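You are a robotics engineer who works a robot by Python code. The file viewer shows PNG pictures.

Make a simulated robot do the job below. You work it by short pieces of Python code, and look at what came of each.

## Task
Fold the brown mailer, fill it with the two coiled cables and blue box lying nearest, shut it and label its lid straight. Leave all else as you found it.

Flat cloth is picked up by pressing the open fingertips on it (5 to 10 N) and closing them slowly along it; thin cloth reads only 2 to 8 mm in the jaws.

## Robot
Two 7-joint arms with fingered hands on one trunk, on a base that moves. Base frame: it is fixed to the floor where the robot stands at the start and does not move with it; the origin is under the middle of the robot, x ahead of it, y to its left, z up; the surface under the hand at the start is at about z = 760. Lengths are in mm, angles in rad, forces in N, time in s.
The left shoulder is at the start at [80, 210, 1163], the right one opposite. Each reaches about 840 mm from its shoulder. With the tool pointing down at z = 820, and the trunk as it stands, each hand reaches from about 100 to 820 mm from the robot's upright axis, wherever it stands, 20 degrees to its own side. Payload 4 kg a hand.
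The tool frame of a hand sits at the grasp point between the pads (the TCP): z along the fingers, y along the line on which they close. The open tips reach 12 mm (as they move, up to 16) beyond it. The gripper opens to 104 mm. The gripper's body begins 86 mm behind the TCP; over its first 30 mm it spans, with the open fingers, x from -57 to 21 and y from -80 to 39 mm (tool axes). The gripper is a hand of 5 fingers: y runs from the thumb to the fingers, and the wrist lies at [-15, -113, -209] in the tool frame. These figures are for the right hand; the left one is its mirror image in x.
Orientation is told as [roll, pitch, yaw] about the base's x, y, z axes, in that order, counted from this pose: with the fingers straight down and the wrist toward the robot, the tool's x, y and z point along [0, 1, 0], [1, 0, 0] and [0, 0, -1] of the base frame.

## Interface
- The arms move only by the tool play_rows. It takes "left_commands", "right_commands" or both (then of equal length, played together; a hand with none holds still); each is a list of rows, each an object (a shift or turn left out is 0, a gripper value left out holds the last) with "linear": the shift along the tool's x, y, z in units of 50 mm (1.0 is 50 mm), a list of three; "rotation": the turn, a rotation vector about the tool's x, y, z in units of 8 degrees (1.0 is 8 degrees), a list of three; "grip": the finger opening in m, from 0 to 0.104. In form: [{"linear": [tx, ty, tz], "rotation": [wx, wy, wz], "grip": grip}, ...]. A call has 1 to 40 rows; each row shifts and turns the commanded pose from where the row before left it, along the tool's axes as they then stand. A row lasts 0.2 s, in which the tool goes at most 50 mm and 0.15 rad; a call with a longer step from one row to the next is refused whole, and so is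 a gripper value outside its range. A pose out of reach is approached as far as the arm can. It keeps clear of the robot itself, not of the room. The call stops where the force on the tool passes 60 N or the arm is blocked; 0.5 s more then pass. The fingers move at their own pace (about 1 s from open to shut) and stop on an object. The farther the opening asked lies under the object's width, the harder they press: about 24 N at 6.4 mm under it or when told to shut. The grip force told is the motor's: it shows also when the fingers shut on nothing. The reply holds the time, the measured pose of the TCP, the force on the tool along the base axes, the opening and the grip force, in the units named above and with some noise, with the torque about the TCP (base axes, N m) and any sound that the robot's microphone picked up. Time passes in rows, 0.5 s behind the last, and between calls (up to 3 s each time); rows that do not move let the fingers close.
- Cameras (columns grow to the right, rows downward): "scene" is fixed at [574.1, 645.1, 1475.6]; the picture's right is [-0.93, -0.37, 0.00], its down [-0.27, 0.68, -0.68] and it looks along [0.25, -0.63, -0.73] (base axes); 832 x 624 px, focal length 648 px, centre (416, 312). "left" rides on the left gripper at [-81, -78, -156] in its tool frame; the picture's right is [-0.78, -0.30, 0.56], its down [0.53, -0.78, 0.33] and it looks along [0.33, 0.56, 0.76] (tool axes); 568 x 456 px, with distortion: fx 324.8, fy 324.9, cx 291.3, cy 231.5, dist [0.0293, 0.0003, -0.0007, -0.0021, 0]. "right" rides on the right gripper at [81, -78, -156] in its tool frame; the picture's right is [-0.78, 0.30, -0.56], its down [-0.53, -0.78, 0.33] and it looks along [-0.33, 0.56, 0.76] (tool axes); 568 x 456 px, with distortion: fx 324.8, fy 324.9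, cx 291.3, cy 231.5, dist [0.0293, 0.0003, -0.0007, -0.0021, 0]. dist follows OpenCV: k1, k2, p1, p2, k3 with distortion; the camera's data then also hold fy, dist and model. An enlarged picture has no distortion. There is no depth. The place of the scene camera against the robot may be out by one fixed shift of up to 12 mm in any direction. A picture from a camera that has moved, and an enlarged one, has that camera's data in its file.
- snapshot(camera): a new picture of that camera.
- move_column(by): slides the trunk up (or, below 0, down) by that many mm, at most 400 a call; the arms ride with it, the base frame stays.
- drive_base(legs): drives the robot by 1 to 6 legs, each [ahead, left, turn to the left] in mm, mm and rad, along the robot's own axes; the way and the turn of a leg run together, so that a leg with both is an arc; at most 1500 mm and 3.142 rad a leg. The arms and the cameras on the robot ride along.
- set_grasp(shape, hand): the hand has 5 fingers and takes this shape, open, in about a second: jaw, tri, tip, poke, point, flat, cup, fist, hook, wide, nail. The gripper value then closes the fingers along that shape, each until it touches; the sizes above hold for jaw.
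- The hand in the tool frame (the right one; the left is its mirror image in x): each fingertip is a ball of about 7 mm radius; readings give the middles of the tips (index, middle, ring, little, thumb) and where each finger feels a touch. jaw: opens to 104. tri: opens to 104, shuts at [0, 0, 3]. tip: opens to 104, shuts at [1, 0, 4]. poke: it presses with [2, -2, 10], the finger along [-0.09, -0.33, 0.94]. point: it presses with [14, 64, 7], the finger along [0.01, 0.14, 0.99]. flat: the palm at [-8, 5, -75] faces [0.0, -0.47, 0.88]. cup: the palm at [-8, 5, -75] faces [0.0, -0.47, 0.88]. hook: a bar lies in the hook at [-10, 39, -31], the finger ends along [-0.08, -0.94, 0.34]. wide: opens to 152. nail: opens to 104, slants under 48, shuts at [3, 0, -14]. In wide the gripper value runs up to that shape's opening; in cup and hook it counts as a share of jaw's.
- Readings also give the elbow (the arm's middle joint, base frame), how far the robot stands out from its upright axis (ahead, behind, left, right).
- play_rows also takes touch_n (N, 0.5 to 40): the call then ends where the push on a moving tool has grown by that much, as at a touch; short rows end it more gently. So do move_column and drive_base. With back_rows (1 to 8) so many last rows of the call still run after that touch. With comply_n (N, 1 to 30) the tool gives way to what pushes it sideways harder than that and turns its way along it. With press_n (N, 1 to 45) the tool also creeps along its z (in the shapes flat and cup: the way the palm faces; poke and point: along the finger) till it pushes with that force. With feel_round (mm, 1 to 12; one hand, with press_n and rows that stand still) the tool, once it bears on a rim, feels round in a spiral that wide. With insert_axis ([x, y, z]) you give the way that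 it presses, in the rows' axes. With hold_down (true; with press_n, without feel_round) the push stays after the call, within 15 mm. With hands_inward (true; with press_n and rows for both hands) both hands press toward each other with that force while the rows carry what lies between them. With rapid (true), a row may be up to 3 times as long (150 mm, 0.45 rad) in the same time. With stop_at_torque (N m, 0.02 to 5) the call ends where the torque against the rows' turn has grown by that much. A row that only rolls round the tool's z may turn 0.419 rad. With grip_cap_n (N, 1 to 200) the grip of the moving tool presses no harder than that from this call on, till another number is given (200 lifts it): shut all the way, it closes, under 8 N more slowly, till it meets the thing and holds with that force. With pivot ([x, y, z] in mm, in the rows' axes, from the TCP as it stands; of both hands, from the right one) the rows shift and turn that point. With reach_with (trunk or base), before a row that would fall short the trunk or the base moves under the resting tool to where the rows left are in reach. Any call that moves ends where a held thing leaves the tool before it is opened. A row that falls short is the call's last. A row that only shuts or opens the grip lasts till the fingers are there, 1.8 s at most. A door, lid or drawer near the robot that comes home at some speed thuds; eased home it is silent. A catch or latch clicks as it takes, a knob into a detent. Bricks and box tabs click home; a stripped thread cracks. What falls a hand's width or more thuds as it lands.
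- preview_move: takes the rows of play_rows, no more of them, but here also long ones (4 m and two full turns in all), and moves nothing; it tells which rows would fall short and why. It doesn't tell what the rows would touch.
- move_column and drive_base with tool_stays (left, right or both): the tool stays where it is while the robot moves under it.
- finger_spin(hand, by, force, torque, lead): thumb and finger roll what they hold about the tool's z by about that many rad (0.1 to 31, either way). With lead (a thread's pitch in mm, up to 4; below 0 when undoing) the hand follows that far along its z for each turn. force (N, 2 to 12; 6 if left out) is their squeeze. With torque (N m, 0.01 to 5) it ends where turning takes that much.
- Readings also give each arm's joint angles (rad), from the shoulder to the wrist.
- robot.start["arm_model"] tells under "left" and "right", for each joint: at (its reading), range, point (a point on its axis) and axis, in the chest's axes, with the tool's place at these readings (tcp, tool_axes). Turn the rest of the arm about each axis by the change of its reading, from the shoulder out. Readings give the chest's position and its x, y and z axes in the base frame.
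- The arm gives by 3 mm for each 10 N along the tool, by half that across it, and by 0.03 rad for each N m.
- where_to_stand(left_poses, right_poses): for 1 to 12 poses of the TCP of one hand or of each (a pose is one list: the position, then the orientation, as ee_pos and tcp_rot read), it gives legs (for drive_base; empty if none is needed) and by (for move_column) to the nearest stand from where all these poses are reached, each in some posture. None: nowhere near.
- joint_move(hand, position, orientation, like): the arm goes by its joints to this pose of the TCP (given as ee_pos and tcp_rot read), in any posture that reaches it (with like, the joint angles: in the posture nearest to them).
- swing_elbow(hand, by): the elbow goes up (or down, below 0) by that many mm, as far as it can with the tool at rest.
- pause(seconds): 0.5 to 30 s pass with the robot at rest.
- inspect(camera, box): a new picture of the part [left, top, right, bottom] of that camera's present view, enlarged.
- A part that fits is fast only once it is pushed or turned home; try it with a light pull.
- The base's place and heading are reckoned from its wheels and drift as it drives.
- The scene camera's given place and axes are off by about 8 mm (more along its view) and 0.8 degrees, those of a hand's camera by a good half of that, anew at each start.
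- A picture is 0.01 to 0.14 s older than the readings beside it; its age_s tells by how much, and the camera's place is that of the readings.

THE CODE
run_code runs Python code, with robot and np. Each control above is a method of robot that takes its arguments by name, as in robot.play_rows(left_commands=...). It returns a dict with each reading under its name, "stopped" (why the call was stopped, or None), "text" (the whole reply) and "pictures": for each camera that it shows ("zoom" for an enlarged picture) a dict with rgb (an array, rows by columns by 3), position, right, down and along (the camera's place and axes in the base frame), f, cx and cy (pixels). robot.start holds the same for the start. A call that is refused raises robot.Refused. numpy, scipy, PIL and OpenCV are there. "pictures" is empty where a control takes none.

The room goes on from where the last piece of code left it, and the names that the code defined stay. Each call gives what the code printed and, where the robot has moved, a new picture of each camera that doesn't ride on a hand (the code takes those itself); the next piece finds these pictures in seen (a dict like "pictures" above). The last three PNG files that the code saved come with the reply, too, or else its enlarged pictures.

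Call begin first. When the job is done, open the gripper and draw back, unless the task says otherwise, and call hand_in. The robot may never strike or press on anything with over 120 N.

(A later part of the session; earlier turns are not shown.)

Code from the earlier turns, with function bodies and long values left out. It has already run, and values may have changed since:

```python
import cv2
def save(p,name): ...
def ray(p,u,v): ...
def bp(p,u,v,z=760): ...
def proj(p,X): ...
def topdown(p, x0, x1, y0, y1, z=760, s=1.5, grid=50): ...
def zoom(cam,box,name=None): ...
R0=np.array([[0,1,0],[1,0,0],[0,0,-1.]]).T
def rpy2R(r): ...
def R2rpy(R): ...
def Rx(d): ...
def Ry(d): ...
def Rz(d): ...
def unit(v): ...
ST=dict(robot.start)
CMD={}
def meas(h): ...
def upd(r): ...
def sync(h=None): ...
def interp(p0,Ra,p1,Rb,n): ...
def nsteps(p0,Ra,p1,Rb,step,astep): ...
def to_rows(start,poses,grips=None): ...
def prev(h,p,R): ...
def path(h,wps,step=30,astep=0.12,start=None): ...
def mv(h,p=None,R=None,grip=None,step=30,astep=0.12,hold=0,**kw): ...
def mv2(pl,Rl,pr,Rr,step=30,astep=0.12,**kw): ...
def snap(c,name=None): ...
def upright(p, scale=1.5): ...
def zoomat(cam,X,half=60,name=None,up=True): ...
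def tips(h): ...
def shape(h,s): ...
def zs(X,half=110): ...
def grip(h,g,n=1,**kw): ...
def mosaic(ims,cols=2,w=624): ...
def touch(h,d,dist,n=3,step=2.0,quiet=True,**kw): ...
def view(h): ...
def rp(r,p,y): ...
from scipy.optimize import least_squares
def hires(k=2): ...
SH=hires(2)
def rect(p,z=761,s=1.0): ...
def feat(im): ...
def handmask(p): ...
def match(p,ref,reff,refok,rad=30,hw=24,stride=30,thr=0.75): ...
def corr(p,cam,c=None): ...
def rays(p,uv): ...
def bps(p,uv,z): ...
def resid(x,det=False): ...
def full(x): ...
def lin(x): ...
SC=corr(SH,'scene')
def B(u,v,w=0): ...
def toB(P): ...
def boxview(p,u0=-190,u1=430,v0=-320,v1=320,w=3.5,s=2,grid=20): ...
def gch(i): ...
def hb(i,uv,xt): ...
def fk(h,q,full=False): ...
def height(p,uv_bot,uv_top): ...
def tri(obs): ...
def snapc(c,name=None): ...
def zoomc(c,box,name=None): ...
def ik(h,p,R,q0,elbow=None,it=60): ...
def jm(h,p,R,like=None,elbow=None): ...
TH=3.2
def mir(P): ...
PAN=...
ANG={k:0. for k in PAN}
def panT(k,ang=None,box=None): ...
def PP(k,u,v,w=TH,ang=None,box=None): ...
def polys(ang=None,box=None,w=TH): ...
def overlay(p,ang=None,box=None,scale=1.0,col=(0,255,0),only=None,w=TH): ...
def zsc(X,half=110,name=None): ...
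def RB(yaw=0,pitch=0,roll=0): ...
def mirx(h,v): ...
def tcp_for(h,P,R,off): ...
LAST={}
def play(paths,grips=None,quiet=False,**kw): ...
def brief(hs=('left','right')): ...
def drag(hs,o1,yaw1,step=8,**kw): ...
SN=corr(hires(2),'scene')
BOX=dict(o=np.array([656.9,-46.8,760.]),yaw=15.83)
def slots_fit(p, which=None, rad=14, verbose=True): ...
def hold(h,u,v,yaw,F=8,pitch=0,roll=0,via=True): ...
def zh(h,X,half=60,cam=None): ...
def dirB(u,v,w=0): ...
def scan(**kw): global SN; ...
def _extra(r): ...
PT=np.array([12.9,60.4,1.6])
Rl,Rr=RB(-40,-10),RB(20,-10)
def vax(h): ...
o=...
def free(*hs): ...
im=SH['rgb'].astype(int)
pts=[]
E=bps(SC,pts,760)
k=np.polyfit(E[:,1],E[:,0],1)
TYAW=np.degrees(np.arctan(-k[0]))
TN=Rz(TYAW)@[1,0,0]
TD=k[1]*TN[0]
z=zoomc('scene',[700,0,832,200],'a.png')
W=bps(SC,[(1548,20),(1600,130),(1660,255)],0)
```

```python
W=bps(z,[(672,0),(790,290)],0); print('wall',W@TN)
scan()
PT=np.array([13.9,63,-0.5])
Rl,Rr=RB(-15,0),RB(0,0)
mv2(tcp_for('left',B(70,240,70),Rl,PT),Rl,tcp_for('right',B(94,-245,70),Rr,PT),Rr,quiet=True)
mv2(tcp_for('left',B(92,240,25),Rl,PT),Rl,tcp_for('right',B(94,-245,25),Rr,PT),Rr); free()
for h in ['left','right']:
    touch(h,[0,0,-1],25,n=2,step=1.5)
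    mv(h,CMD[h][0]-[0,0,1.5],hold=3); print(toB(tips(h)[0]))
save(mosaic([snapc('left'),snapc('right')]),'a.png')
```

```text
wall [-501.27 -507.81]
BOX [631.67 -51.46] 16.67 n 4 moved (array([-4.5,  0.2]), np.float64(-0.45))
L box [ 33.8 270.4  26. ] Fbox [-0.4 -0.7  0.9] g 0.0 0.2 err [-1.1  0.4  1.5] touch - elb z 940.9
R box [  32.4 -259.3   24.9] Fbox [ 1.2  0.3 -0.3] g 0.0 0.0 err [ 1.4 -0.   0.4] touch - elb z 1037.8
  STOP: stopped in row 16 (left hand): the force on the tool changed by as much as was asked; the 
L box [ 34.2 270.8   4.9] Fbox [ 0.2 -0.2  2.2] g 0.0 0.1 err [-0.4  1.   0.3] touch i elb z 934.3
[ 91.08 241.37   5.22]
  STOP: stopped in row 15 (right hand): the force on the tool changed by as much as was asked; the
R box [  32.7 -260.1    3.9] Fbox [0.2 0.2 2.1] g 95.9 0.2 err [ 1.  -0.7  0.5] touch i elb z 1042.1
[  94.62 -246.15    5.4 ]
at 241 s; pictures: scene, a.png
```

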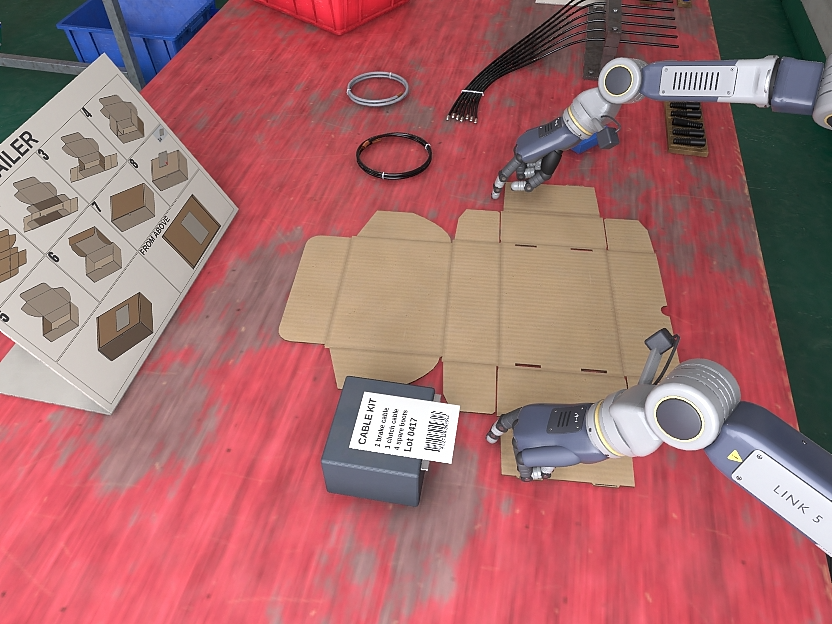

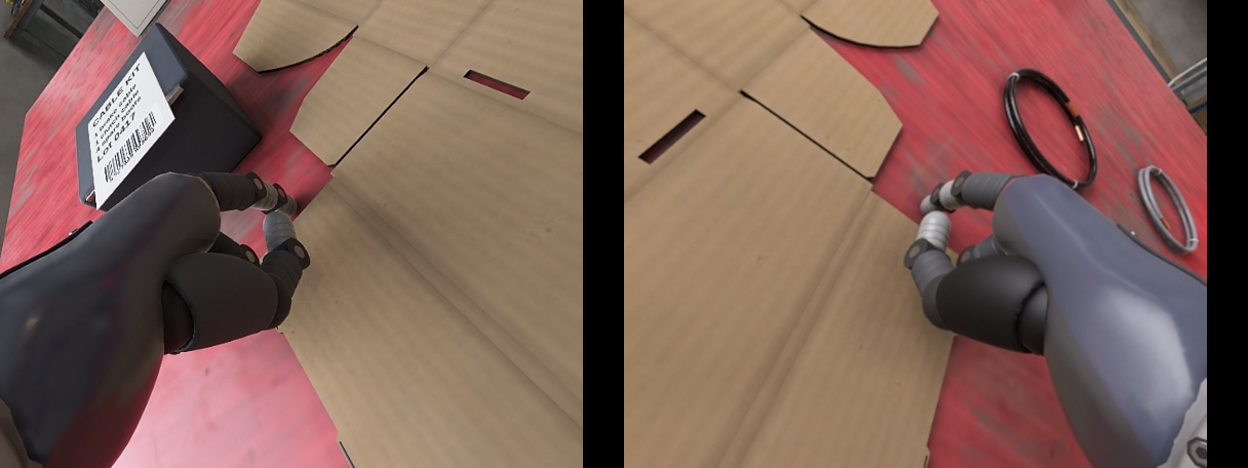

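```python
mv2(CMD['left'][0]+dirB(-6.5,0,0),None,CMD['right'][0]+dirB(-9.5,0,0),None,step=3)
drag(['left','right'],[540,-55],13.5,step=7)
scan(rad=30); print(toB(tips('left')[0]),toB(tips('right')[0]))
save(overlay(SN,scale=0.5),'a.png')
```

```text
L box [ 26.6 270.9   6.2] Fbox [-0.  -0.4  0.1] g 0.1 0.1 err [-1.5  0.8  1.6] touch i elb z 928.8
R box [  24.3 -260.2    4.1] Fbox [ 0.8 -1.   2.6] g 0.0 0.1 err [ 2.1 -0.5  0.7] touch i elb z 1025.1
L box [ 26.1 269.9   5.6] Fbox [0.1 0.4 2.5] g 0.1 0.1 err [-1.6 -0.3  1. ] touch i elb z 897.0
R box [  21.7 -259.3    5.7] Fbox [-0.7 -1.   1.6] g 0.0 0.0 err [-0.7 -0.4  2.3] touch i elb z 949.9
BOX [539.7  -60.73] 13.45 n 4 moved (array([-1.6, -5.5]), np.float64(-0.05))
[ 85.17 246.56   6.84] [  85.59 -240.72    6.89]
at 245 s; pictures: scene, a.png
```

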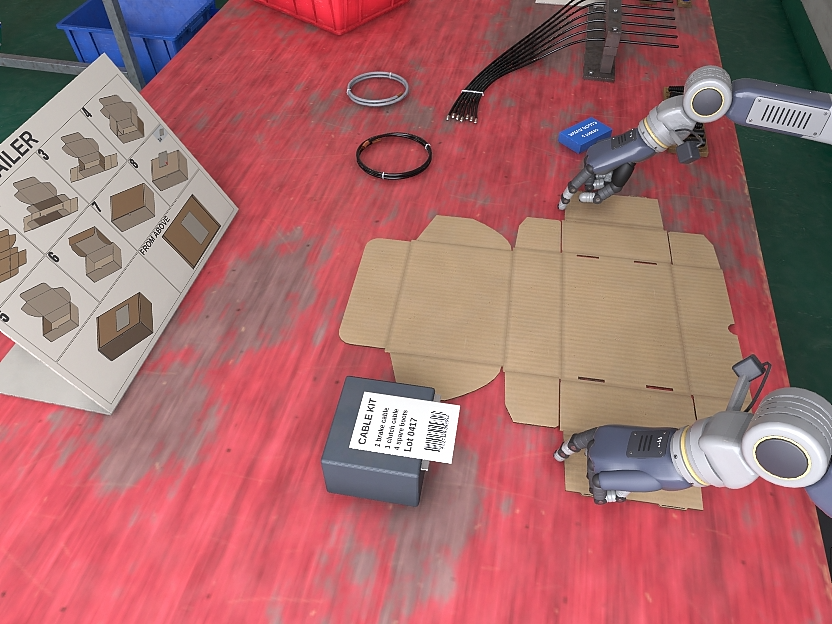

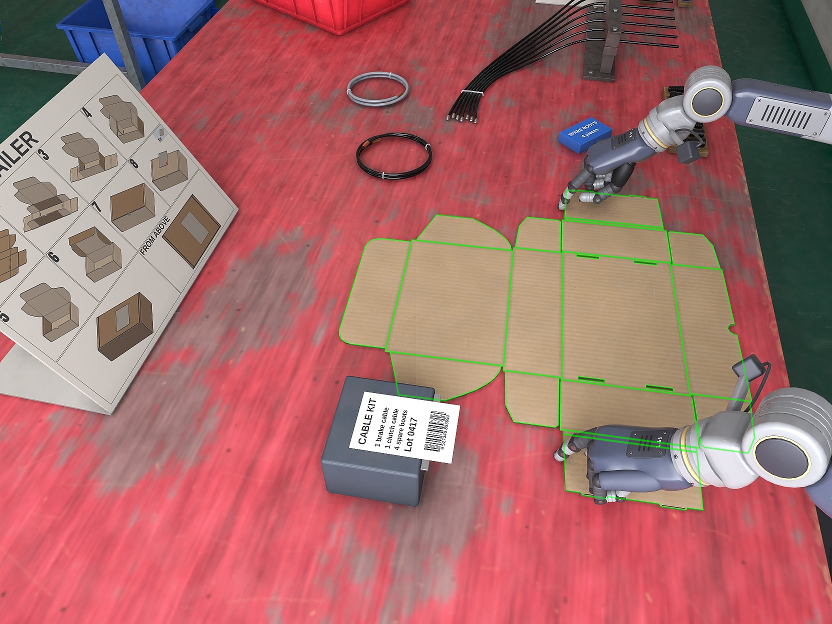

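```python
drag(['left','right'],[417,-63],TYAW,step=7)
mv2(CMD['left'][0]+dirB(4,0,40),None,CMD['right'][0]+dirB(4,0,40),None,quiet=True)
mv2(CMD['left'][0]+dirB(0,120,60),None,CMD['right'][0]+dirB(0,-40,80),None); free()
scan(rad=30); print('edge u',TD-BOX['o']@TN, ST['left_elbow'],ST['right_elbow'])
save(overlay(SN,scale=0.8),'a.png')
```

```text
L box [ 29.9 275.7   5.3] Fbox [ 0.6 -0.3  3.3] g 96.0 0.0 err [0.6 0.5 0.7] touch i elb z 945.2
R box [  23.4 -253.6    5.1] Fbox [0.9 0.6 0.2] g 96.1 0.2 err [-0.9 -0.2  1.7] touch i elb z 885.4
L box [ 30.8 397.  102.7] Fbox [ 0.1 -0.4  0.8] g 0.0 0.1 err [-2.7  1.3 -1.9] touch - elb z 1042.1
R box [  26.1 -294.3  124.3] Fbox [0.4 0.2 0. ] g 0.0 0.0 err [-2.  -1.1  0.9] touch - elb z 930.8
BOX [417.76 -67.18] 10.8 n 4 moved (array([ 0. , -4.2]), np.float64(0.45))
edge u -101.9682263926934 [-17.3, 465.8, 1042.1] [131.2, -389.2, 930.8]
at 254 s; pictures: scene, a.png
```

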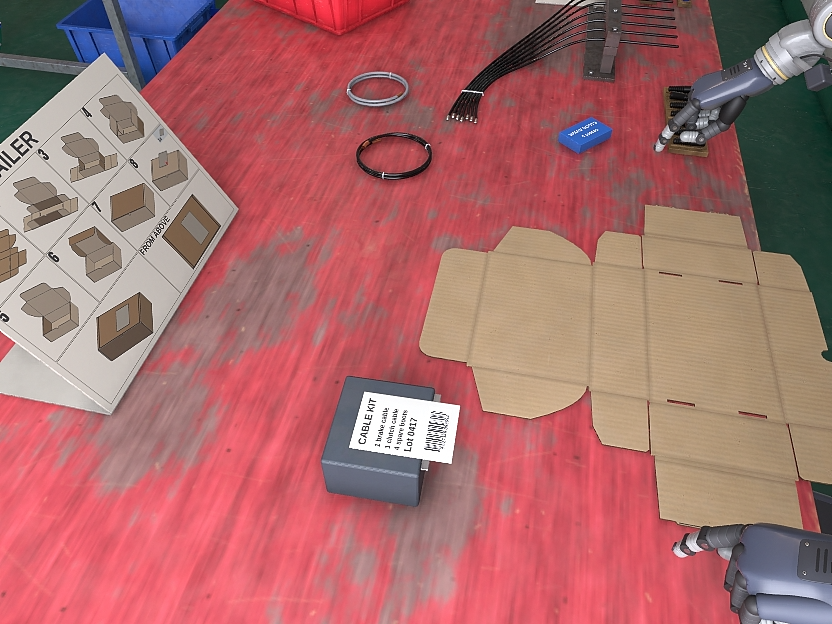

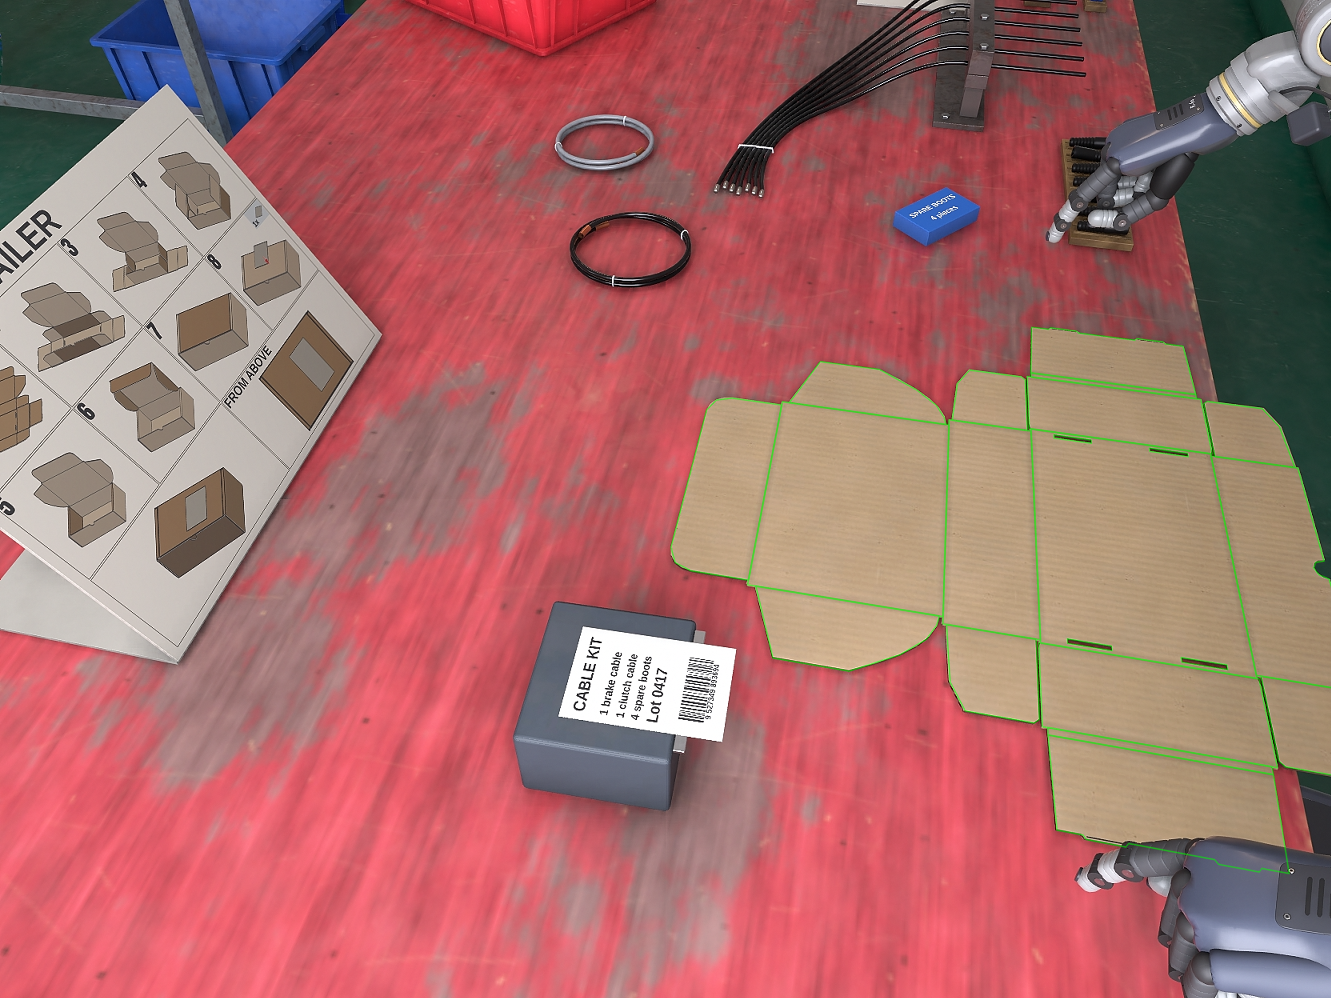

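```python
G=np.eye(4)   # start-frame world -> present reported frame
_corr=corr
def corr(p,cam,c=None):
    q=_corr(p,cam,c)
    if cam=='scene':
        q['position']=G[:3,:3]@q['position']+G[:3,3]
        for k in ('right','down','along'): q[k]=G[:3,:3]@q[k]
    return q
def Wd(P): return np.asarray(P,float)@G[:3,:3].T+G[:3,3]
def reloc(hs=('left','right'),rad=20,ref=None):
    global G,TN,TD,TYAW
    upd(robot.pause(seconds=0.5)); vs=[snapc(h) for h in hs]
    sc=corr(SH,'scene') if ref is None else ref
    ri,rok=rect(sc); rf=feat(ri); A=[];Bq=[]
    for p in vs:
        m=[a for a in match(p,sc,rf,rok,rad=rad,stride=20,thr=0.72) if np.linalg.norm(a[4]-p['position'])<700 and (ref is not None or a[2]==760)]
        print(p['cam'],len(m),np.median([a[4]-a[5] for a in m],0) if m else None)
        A+=[a[5][:2] for a in m]; Bq+=[a[4][:2] for a in m]
    A=np.array(A);Bq=np.array(Bq)
    if len(A)<8: print('too few'); return
    c=A.mean(0); f=lambda x:((A-c)@Rz(x[2])[:2,:2].T+c+x[:2]-Bq).ravel()
    s=least_squares(f,[*np.median(Bq-A,0),0],loss='cauchy',f_scale=1.); x=s.x
    print('shift',x,'at',c,'med res',np.median(np.abs(s.fun)).round(2))
    E=np.eye(4); E[:3,:3]=Rz(x[2]); E[:2,3]=c+x[:2]-Rz(x[2])[:2,:2]@c
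    G=E@G; BOX['o']=E[:3,:3]@BOX['o']+E[:3,3]; BOX['yaw']+=x[2]
    P=E[:3,:3]@(TN*TD)+E[:3,3]; TN=E[:3,:3]@TN; TD=P@TN; TYAW+=x[2]
def drive_to(n,t,yaw,**kw):
    x,y,hd=ST['robot x, y, heading']; goal=TN*n+np.array([-TN[1],TN[0],0])*t
    d=Rz(-np.degrees(hd))@(goal-np.array([x,y,0])); dh=np.radians(yaw)-hd
    legs=[[float(d[0]),float(d[1]),0.]]
    if abs(dh)>0.01: legs.append([0.,0.,float(dh)])
    r=upd(robot.drive_base(legs=legs,**kw)); sync(); print(r['stopped'],ST['robot x, y, heading'],ST['stands out']); return r
mv2([430,300,960],Rz(-15)@R0,[430,-300,960],Rz(15)@R0,quiet=True)
drive_to(-120,-141,TYAW)
brief(); reloc(ref=corr(hires(2),'scene'))
scan()
save(mosaic([overlay(snapc('left')),overlay(snapc('right'))]),'a.png')
```

```text
None [-92.3, -167.3, 0.189] [497.0, 270.0, 573.0, 478.0]
L box [-89.9 298.  200.4] Fbox [-0.6  0.3 -0.3] g 0.0 0.1 err [0. 0. 0.] touch - elb z 1100.1
R box [ -89.9 -299.6  203.2] Fbox [-0.6  0.1  0.2] g 0.0 0.0 err [0. 0. 0.] touch - elb z 946.7
left 72 [ 1.65 -0.7   0.  ]
right 147 [ 0.9  -1.48  0.  ]
shift [ 1.18 -1.01 -0.07] at [ 623.09 -131.69] med res 0.78
BOX [419.02 -67.95] 10.73 n 4 moved (array([0., 0.]), np.float64(0.0))
at 259 s; pictures: scene, a.png
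```

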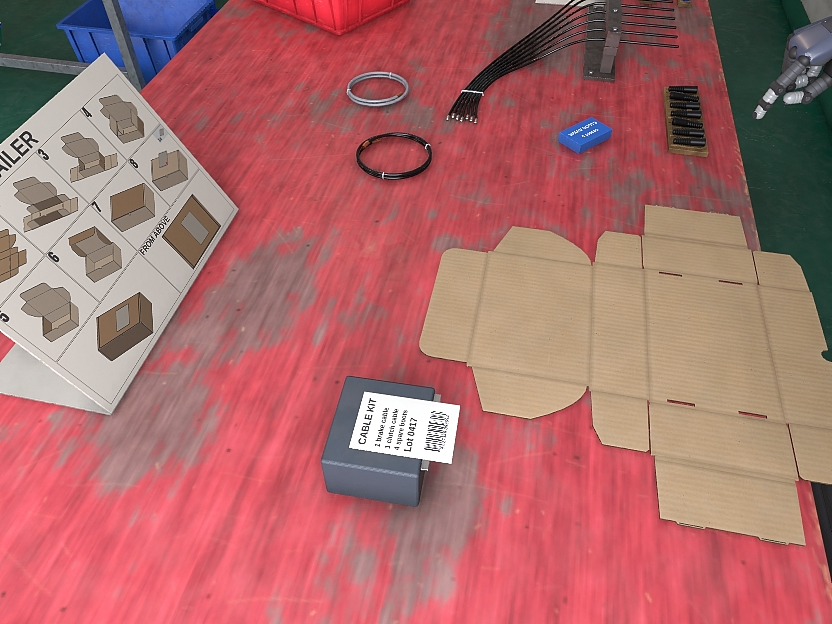

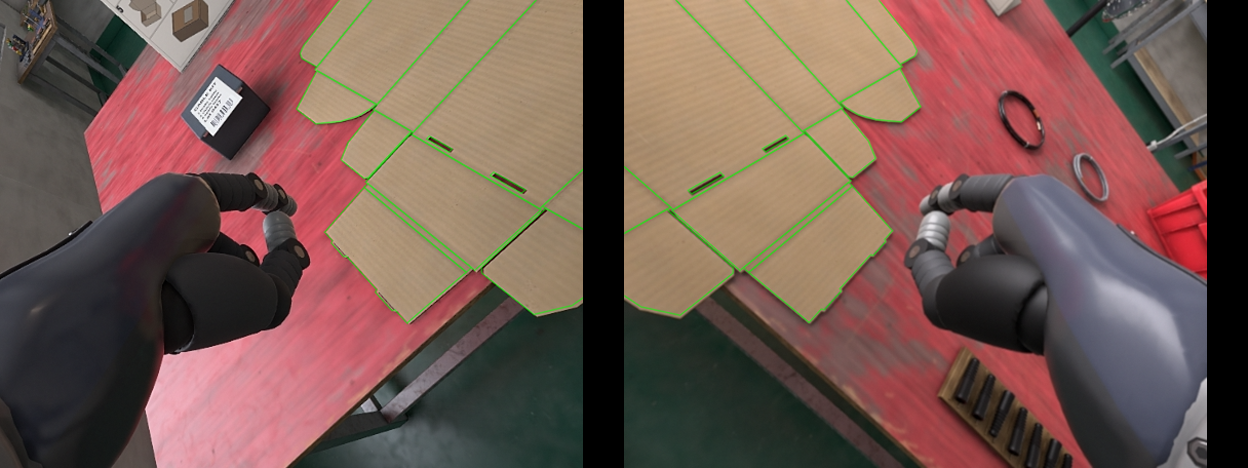

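```python
shape('left','jaw'); shape('right','nail'); grip('right',46,quiet=True); TH_N=np.array(ST['right_fingertips'][4]); print(TH_N)
def holdj(h,u,v,yaw,F=10,z0=130,pitch=0,w=16):
    R=RB(yaw,pitch)
    if z0: mv(h,B(u,v,z0),R,quiet=True)
    mv(h,B(u,v,w+8),R,quiet=True,hold=1); free(h)
    touch(h,[0,0,-1],18,n=2,step=1.5)
    play({h:[CMD[h]]*5},press_n=F,hold_down=True,insert_axis=vax(h))
holdj('left',35,55,-75)
R=RB(15,-25)
print(prev('right',tcp_for('right',B(-185,-50,-14),R,TH_N),R))
mv('right',tcp_for('right',B(-190,-50,60),R,TH_N),R)
mv('right',tcp_for('right',B(-180,-50,-12),R,TH_N),R,step=15); free('right')
mv('right',tcp_for('right',B(-155,-50,-12),R,TH_N),R,step=5,hold=2); print(toB(tips('right')))
save(mosaic([overlay(snapc('left')),overlay(snapc('right'))]),'a.png')
```

```text
[  1.3 -30.5 -12.2]
  STOP: stopped in row 9 (left hand): the force on the tool changed by as much as was asked; the c
L box [35.7 55.7 12.8] Fbox [-0.9  1.6  7.8] g 101.4 0.0 err [0. 0. 0.] touch mt elb z 1020.5
every row is in reach
right fingertips at the last pose, as now bent (base frame): [[295.0, -128.0, 773.0], [260.0, -157.0, 789.0], [261.0, -174.0, 795.0], [262.0, -186.0, 800.0], [246.0, -152.0, 747.0]]
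R box [-158.8  -43.7   62.4] Fbox [-0.  -0.6  0.3] g 46.2 0.1 err [-0.7 -1.1  0.6] touch - elb z 949.1
R box [-148.1  -42.6  -10.2] Fbox [ 0.1  0.7 -0.1] g 46.2 0.1 err [-0.2  0.1 -0. ] touch - elb z 930.5
R box [-123.9  -41.7   -9.2] Fbox [ 0.2 -0.3  0.1] g 46.2 0.0 err [-1.1  0.9  1. ] touch - elb z 916.2
[[-103.52  -35.16   16.34]
 [-143.39  -56.04   31.71]
 [-145.78  -73.89   38.25]
 [-146.89  -84.66   43.92]
 [-157.34  -50.25   -9.81]]
at 278 s; pictures: scene, a.png
```

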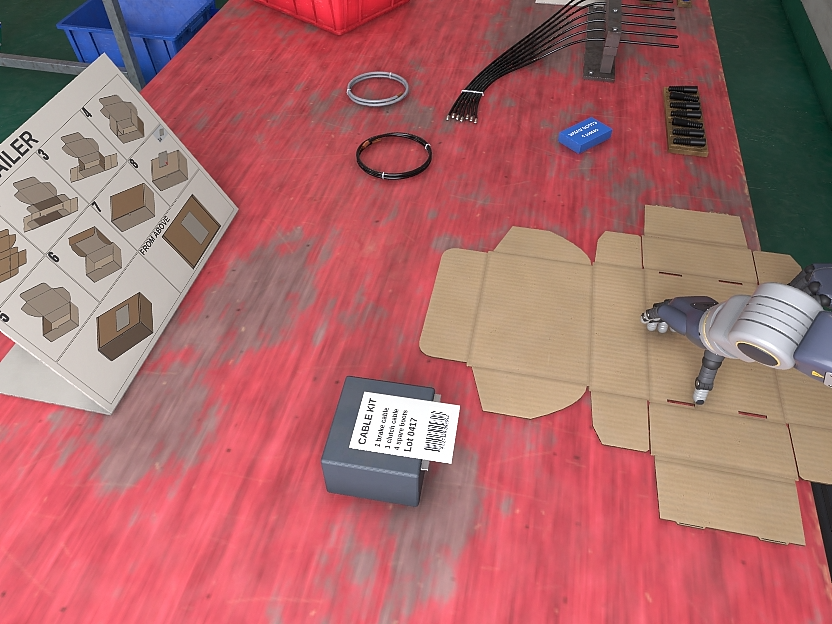

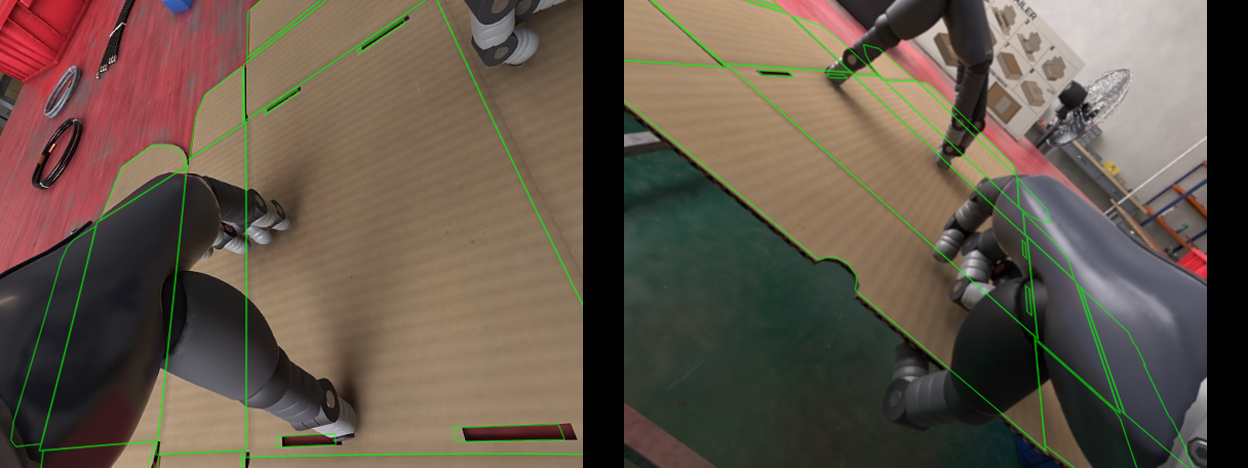

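```python
def withang(**kw): a=dict(ANG); a.update(kw); return a
def fwall(th,r=None,pitch=None,v=-50,d=8):
    r=np.interp(th,[15,60],[74,63]) if r is None else r; pitch=np.interp(th,[30,100],[-25,-5]) if pitch is None else pitch
    R=RB(15,pitch); P=PP('F',-83.5-r,v,-d,withang(F=th)); return tcp_for('right',P,R,TH_N),R
last=0
for th in [5,10,20,30,45,60]:
    P=[fwall(t) for t in np.linspace(last,th,max(2,int((th-last)/3)+1))[1:]]; P+=[P[-1]]*3; last=th
    play({'right':P}); print(th,LAST.get('right_touch'),LAST.get('left_mean force'))
ANG['F']=60
save(mosaic([overlay(snapc('left')),overlay(snapc('right'))]),'a.png')
```

```text
R box [-126.5  -42.9    0.5] Fbox [ 1.  -0.1 -1.4] g 46.2 0.0 err [-0.4 -0.3  0.2] touch t elb z 919.0
5 [None, None, None, None, [0.4, -27.9, -20.4]] [-1.86, 1.89, 10.15]
R box [-127.6  -41.5    6.7] Fbox [ 0.9 -0.1 -2. ] g 46.2 0.1 err [-1.8  0.9 -0.1] touch t elb z 922.6
10 [None, None, None, None, [0.5, -27.4, -20.0]] [-2.14, 2.2, 11.03]
R box [-123.4  -42.8   18.4] Fbox [-1.6 -0.3 -2.1] g 46.5 0.1 err [-0.3 -0.1 -0.9] touch t elb z 917.4
20 [None, None, None, None, [1.3, -26.7, -19.8]] [-0.9, 1.19, 10.62]
R box [-117.3  -42.6   28.4] Fbox [-3.1 -0.7 -2.7] g 45.9 0.1 err [-0.1  0.2 -1.9] touch t elb z 918.5
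30 [None, None, None, None, [1.0, -27.0, -19.0]] [1.42, 0.08, 11.22]
R box [-106.7  -42.5   41.3] Fbox [-3.9 -1.5 -3. ] g 45.0 0.1 err [-1.3 -0.  -0. ] touch t elb z 902.5
45 [None, None, None, None, [0.2, -25.7, -18.6]] [2.7, -1.53, 11.6]
R box [-92.1 -44.3  46.7] Fbox [-4.2 -2.2 -3. ] g 46.1 0.1 err [-0.4 -1.6 -1.6] touch t elb z 882.9
60 [None, None, None, None, [-0.1, -27.0, -19.0]] [4.78, 0.68, 10.39]
at 288 s; pictures: scene, a.png
```

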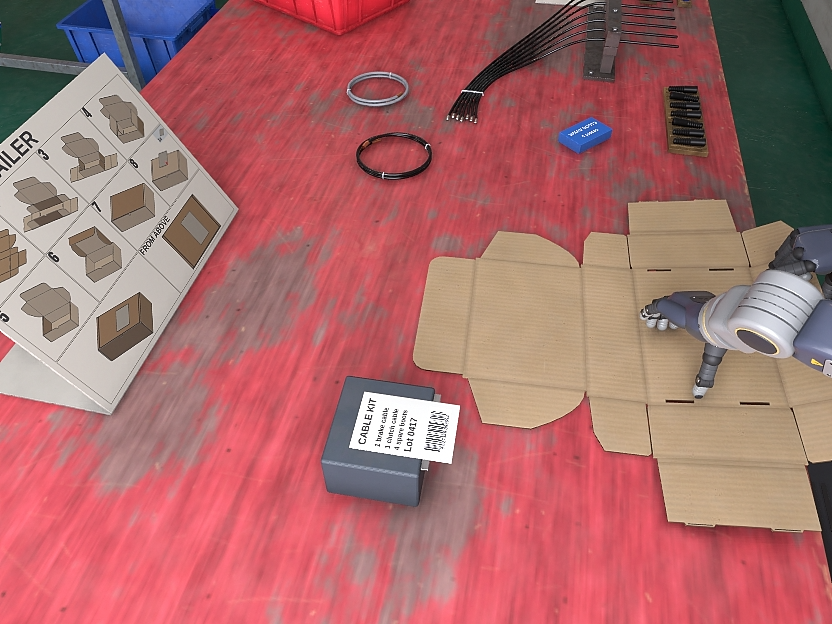

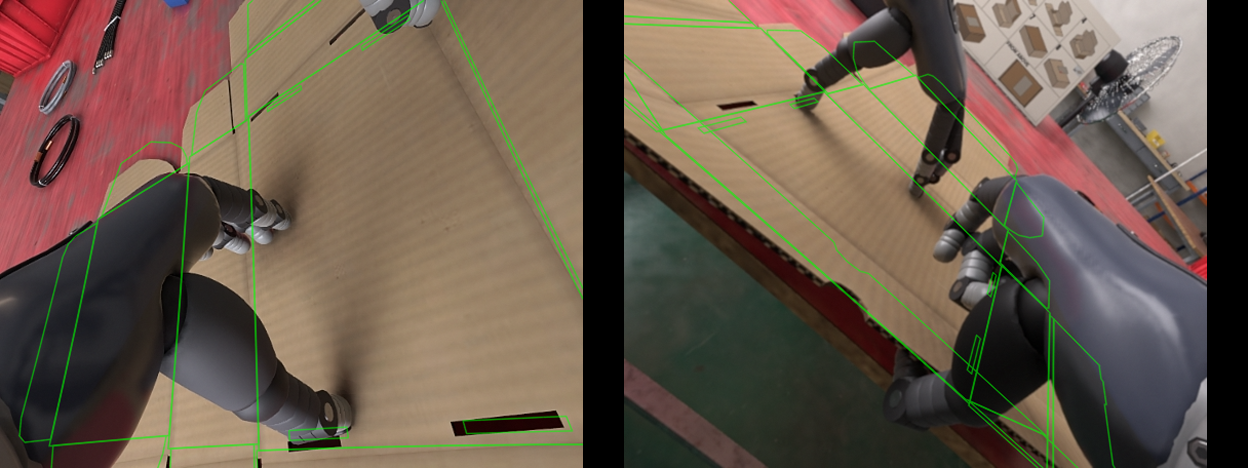

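```python
for th in [45,30,15]:
    P=[fwall(t,r=68,pitch=-22) for t in np.linspace(last,th,5)[1:]]; P+=[P[-1]]*3; last=th
    play({'right':P}); print(th,LAST.get('right_touch'),LAST.get('left_mean force'))
scan(rad=30)
ANG['F']=25
save(mosaic([overlay(snapc('left')),overlay(snapc('right'))]),'a.png')
```

```text
R box [-106.5  -42.    42.7] Fbox [ 0.3 -0.4 -3. ] g 46.3 0.1 err [-0.3  0.7 -0.3] touch t elb z 903.9
45 [None, None, None, None, [0.1, -26.0, -19.2]] [1.31, 1.44, 8.24]
R box [-116.1  -42.5   25. ] Fbox [ 0.7 -0.3 -2. ] g 46.5 0.0 err [-1.   0.1 -2.4] touch t elb z 911.0
30 [None, None, None, None, [-0.3, -26.8, -18.5]] [0.05, 0.74, 8.59]
R box [-120.2  -42.5    9.7] Fbox [ 0.3 -0.2 -1.1] g 45.8 0.0 err [-0.7  0.1 -0.3] touch t elb z 912.9
15 [None, None, None, None, [-0.1, -25.9, -19.5]] [-0.4, 0.53, 9.11]
BOX [427.54 -65.95] 14.05 n 4 moved (array([8.6, 0.4]), np.float64(3.37))
at 296 s; pictures: scene, a.png
```

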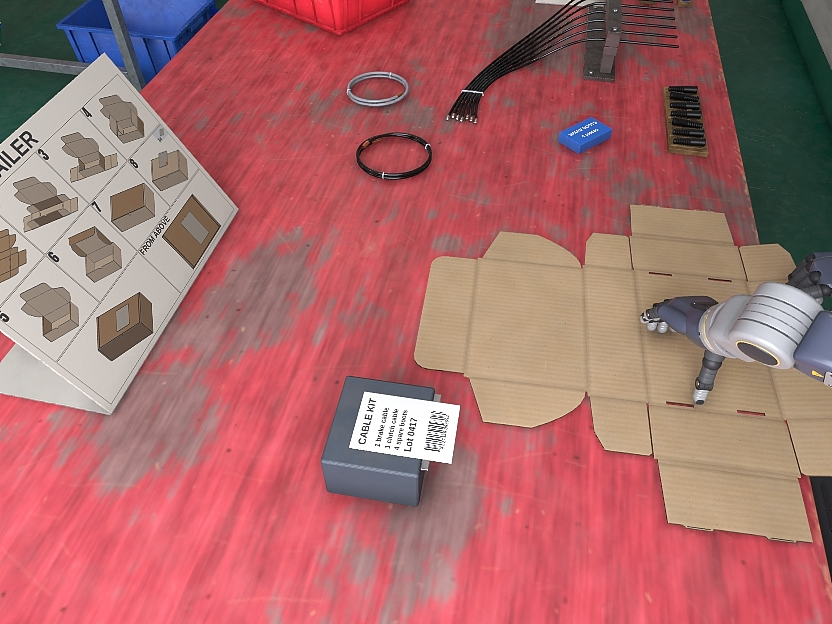

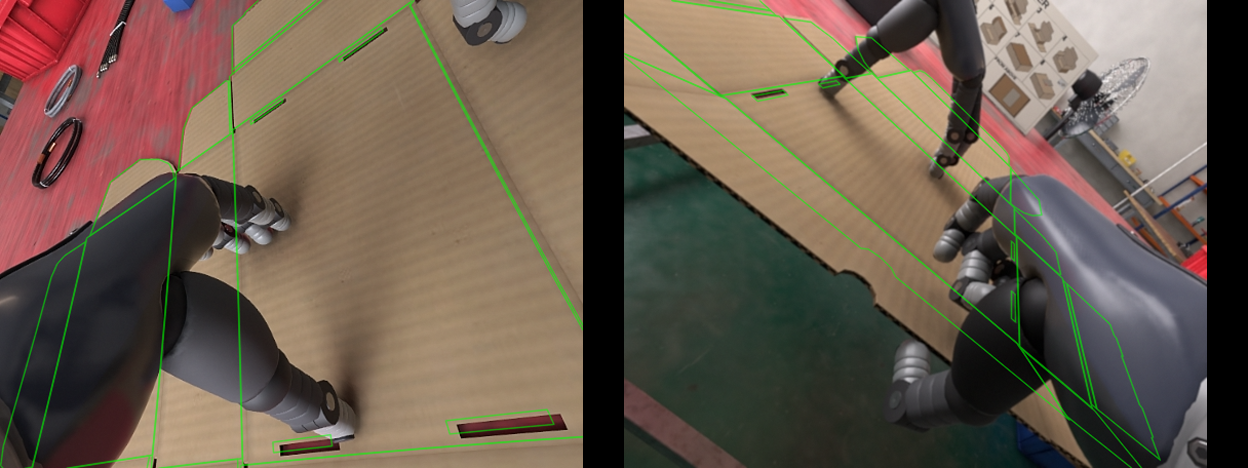

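```python
# ---------- floor tilt support
BOX.update(pitch=0.,roll=0.)
def panT(k,ang=None,box=None):
    ang=ang or ANG; box=box or BOX; par,c,d,_=PAN[k]
    if par is None:
        T=np.eye(4); T[:3,:3]=Rz(box['yaw'])@Ry(box.get('pitch',0))@Rx(box.get('roll',0)); T[:3,3]=box['o']; return T
    a=np.radians(ang[k]); ax=np.array([d[1],-d[0],0.]); K=np.array([[0,-ax[2],ax[1]],[ax[2],0,-ax[0]],[-ax[1],ax[0],0]]); Q=np.eye(3)+np.sin(a)*K+(1-np.cos(a))*K@K
    c=np.array([c[0],c[1],TH/2]); E=np.eye(4); E[:3,:3]=Q; E[:3,3]=c-Q@c; return panT(par,ang,box)@E
def allT(ang,box): return {k:panT(k,ang,box) for k in PAN}
from matplotlib.path import Path as MPath
PPATH={k:MPath(np.array(PAN[k][3]+[PAN[k][3][0]],float)) for k in PAN}
def free_edges():
    out=[]
    for k in PAN:
        P=np.array(PAN[k][3],float)
        for i in range(len(P)):
            a,b=P[i],P[(i+1)%len(P)]; L=np.linalg.norm(b-a)
            if L<12: continue
            t=(b-a)/L; nrm=np.array([t[1],-t[0]])
            if PPATH[k].contains_point((a+b)/2+nrm*.5): nrm=-nrm
            for s in np.linspace(4,L-4,max(2,int(L/9))):
                q=a+t*s; nb=[j for j in PAN if j!=k and PPATH[j].contains_point(q+nrm*.6)]
                out.append((k,q,t,nb[0] if nb else None))
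    return out
EDG=free_edges()
def cardness(rgb):
    f=cv2.GaussianBlur(rgb.astype(np.float32),(0,0),0.7)+3; g=f[...,1]/f[...,0]; b=f[...,2]/f[...,0]
    return np.exp(-((g-0.80)/0.11)**2-((b-g+0.2)/0.10)**2)*np.clip((f[...,0]-25)/20,0,1)
def visible(o,X,Ts,ks):
    vis=np.ones(len(X),bool)
    for j,T in Ts.items():
        ol=(o-T[:3,3])@T[:3,:3]; Xl=(X-T[:3,3])@T[:3,:3]; dz=Xl[:,2]-ol[2]; dz[np.abs(dz)<1e-9]=1e-9; t=(TH/2-ol[2])/dz; H=ol+(Xl-ol)*t[:,None]
        c=(t>0)&((1-t)*np.linalg.norm(X-o,axis=1)>5)&(ks!=j)
        if c.any(): vis[np.nonzero(c)[0][PPATH[j].contains_points(H[c,:2])]]=False
    return vis
def setx(names,x):
    ang=dict(ANG); box=dict(BOX); box['o']=BOX['o'].copy()
    for n,v in zip(names,x):
        if n in 'xyz': box['o']['xyz'.index(n)]=v
        elif n in ('yaw','pitch','roll'): box[n]=v
        else: ang[n]=v
    return ang,box
def getx(names): return np.array([BOX['o']['xyz'.index(n)] if n in 'xyz' else BOX[n] if n in ('yaw','pitch','roll') else ANG[n] for n in names],float)
EK=np.array([e[0] for e in EDG]); EQ=np.array([[*e[1],TH/2] for e in EDG]); ET=np.array([[*e[2],0] for e in EDG])
EIDX={k:np.nonzero(EK==k)[0] for k in PAN}
def edgepts(Ts):
    X=np.zeros_like(EQ);D=np.zeros_like(EQ)
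    for k,T in Ts.items(): i=EIDX[k]; X[i]=EQ[i]@T[:3,:3].T+T[:3,3]; D[i]=ET[i]@T[:3,:3].T
    return X,D
def fit(pics,names,rads=(14,8,5,3),pts=(),apply=True,verbose=True):
    if isinstance(names,str): names=names.split()
    x=getx(names); x0=x.copy(); prep=[]
    for p in pics: prep.append((cardness(p['rgb']),np.log(cv2.GaussianBlur(p['rgb'][...,1].astype(np.float32),(0,0),0.8)+10)))
    for rad in rads:
        ang,box=setx(names,x); Ts=allT(ang,box); X,D=edgepts(Ts); obs=[]
        sharp=np.array([e[3] is None or abs(Ts[e[0]][:3,2]@Ts[e[3]][:3,2])<0.85 for e in EDG])
        for p,(C,L) in zip(pics,prep):
            dist=np.linalg.norm(X-p['position'],axis=1); ok=sharp&(((X-p['position'])@p['along'])/dist>0.55); i=np.nonzero(ok)[0]
            i=i[visible(p['position'],X[i],Ts,EK[i])]
            uv=proj(p,X[i]); t=proj(p,X[i]+D[i])-uv; ln=np.linalg.norm(t,axis=1); t/=ln[:,None]; n=np.stack([t[:,1],-t[:,0]],1); sc=p['f']/dist[i]
            s=np.linspace(-rad,rad,4*rad+1); H,W=C.shape
            def samp(I,off):
                r=0
                for a in (-2,0,2):
                    q=uv[:,None]+n[:,None]*((s[None]*sc[:,None])+off)[...,None]+t[:,None]*a; r=r+cv2.remap(I,q[...,0].astype(np.float32),q[...,1].astype(np.float32),cv2.INTER_LINEAR,borderMode=cv2.BORDER_REPLICATE)
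                return r/3
            if len(i)==0: continue
            ca,cb=samp(C,1.5),samp(C,-1.5); g=np.abs(ca-cb)+np.minimum(np.abs(samp(L,1.5)-samp(L,-1.5))*2,0.6)*np.maximum(samp(C,3),samp(C,-3))
            g=g*np.exp(-0.5*(s/rad)**2)[None]; j=g.argmax(1); gm=g.max(1); good=(gm>0.2)&(uv[:,0]>4)&(uv[:,0]<W-4)&(uv[:,1]>4)&(uv[:,1]<H-4)&(ln>0.15*sc)
            obs.append((p,i[good],(uv+n*(s[j]*sc)[:,None])[good],n[good],sc[good]))
        def f(x):
            ang,box=setx(names,x); Ts=allT(ang,box); X,_=edgepts(Ts); e=[((proj(p,X[i])-q)*n).sum(1)/sc for p,i,q,n,sc in obs]
            for p,k,l,uv in pts:
                P=Ts[k][:3,:3]@np.array(l,float)+Ts[k][:3,3]; e+= [(proj(p,P)-uv)/p['f']*np.linalg.norm(P-p['position'])*.5]*20
            return np.concatenate(e+[(x-x0)*0.05])
        s_=least_squares(f,x,loss='cauchy',f_scale=max(1.2,rad/4),max_nfev=12); x=s_.x
    if verbose: print('fit',dict(zip(names,[round(float(a),1) for a in x])),'n',len(s_.fun),'med',np.median(np.abs(s_.fun)).round(2))
    if apply:
        ang,box=setx(names,x); ANG.update(ang); BOX.update(box)
    return x
def fitpts(pts,names):
    names=names.split(); x0=getx(names)
    def f(x):
        ang,box=setx(names,x); return np.concatenate([(proj(p,PP(k,*l,ang,box))-uv)/p['f']*np.linalg.norm(box['o']-p['position']) for p,k,l,uv in pts]+[(x-x0)*.01])
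    s=least_squares(f,x0); ang,box=setx(names,s.x); ANG.update(ang); BOX.update(box); print('fitpts',dict(zip(names,s.x.round(1).tolist())),s.fun[:-len(names)].round(1))
def overlay(p,ang=None,box=None,scale=1.0,col=(0,255,0),hid=False):
    im=cv2.resize(p['rgb'],None,fx=scale,fy=scale,interpolation=cv2.INTER_CUBIC) if scale!=1 else p['rgb'].copy(); ov=im.copy(); Ts=allT(ang or ANG,box or BOX)
    for k,P in polys(ang,box,TH/2).items():
        Q=np.concatenate([np.linspace(P[i],P[(i+1)%len(P)],max(2,int(np.linalg.norm(P[i]-P[(i+1)%len(P)])/5))) for i in range(len(P))]); D=Q-p['position']; ok=(D@p['along'])/np.linalg.norm(D,axis=1)>0.45
        if not hid: ok&=visible(p['position'],Q,Ts,np.array([k if k in PAN else 'floor']*len(Q)))
        uv=(proj(p,Q)+.5)*scale-.5
        for i in range(len(Q)-1):
            if ok[i] and ok[i+1]: cv2.line(ov,tuple((uv[i]*8).astype(int).tolist()),tuple((uv[i+1]*8).astype(int).tolist()),col,1,cv2.LINE_AA,3)
    return cv2.addWeighted(im,0.45,ov,0.55,0)
def look(names=None,half=190,c=None,save_=True,cams=('left','right'),**kw):
    global PS
    PS=[zsc(B(0,0,50) if c is None else c,half)]+[snapc(h) for h in cams]
    if names: fit(PS,names,**kw)
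    if save_: show()
    return PS
def show():
    a=overlay(PS[0]); H=a.shape[0]; o=[a]+[overlay(p,scale=H/456) for p in PS[1:]]
    save(a,'a.png')
    if len(o)>1: save(np.concatenate(o[1:],1),'b.png')
ANG['F']=12
look('x y yaw F EFl EFr')
```

```text
Traceback (most recent call last):
  File "code34", line 11, in <module>
    from matplotlib.path import Path as MPath
ModuleNotFoundError: No module named 'matplotlib'
at 296 s; pictures: none, as the robot has not moved
```

```python
class MPath:
    def __init__(s,P): s.P=np.array(P,float)
    def contains_points(s,Q):
        Q=np.asarray(Q,float); a=s.P[:-1][None]; b=s.P[1:][None]; x=Q[:,0:1]; y=Q[:,1:2]
        dy=b[...,1]-a[...,1]; dy=np.where(dy==0,1e-9,dy)
        c=((a[...,1]>y)!=(b[...,1]>y))&(x<(b[...,0]-a[...,0])*(y-a[...,1])/dy+a[...,0]); return c.sum(1)%2==1
    def contains_point(s,q): return bool(s.contains_points([q])[0])
import linecache
src=''.join(linecache.getlines('code34')); print(len(src))
exec(src.replace('from matplotlib.path import Path as MPath','pass'))
```

```text
6595
fit {'x': 427.3, 'y': -66.4, 'yaw': 13.8, 'F': 14.2, 'EFl': 1.4, 'EFr': 1.3} n 369 med 0.49
at 296 s; pictures: a.png, b.png
```

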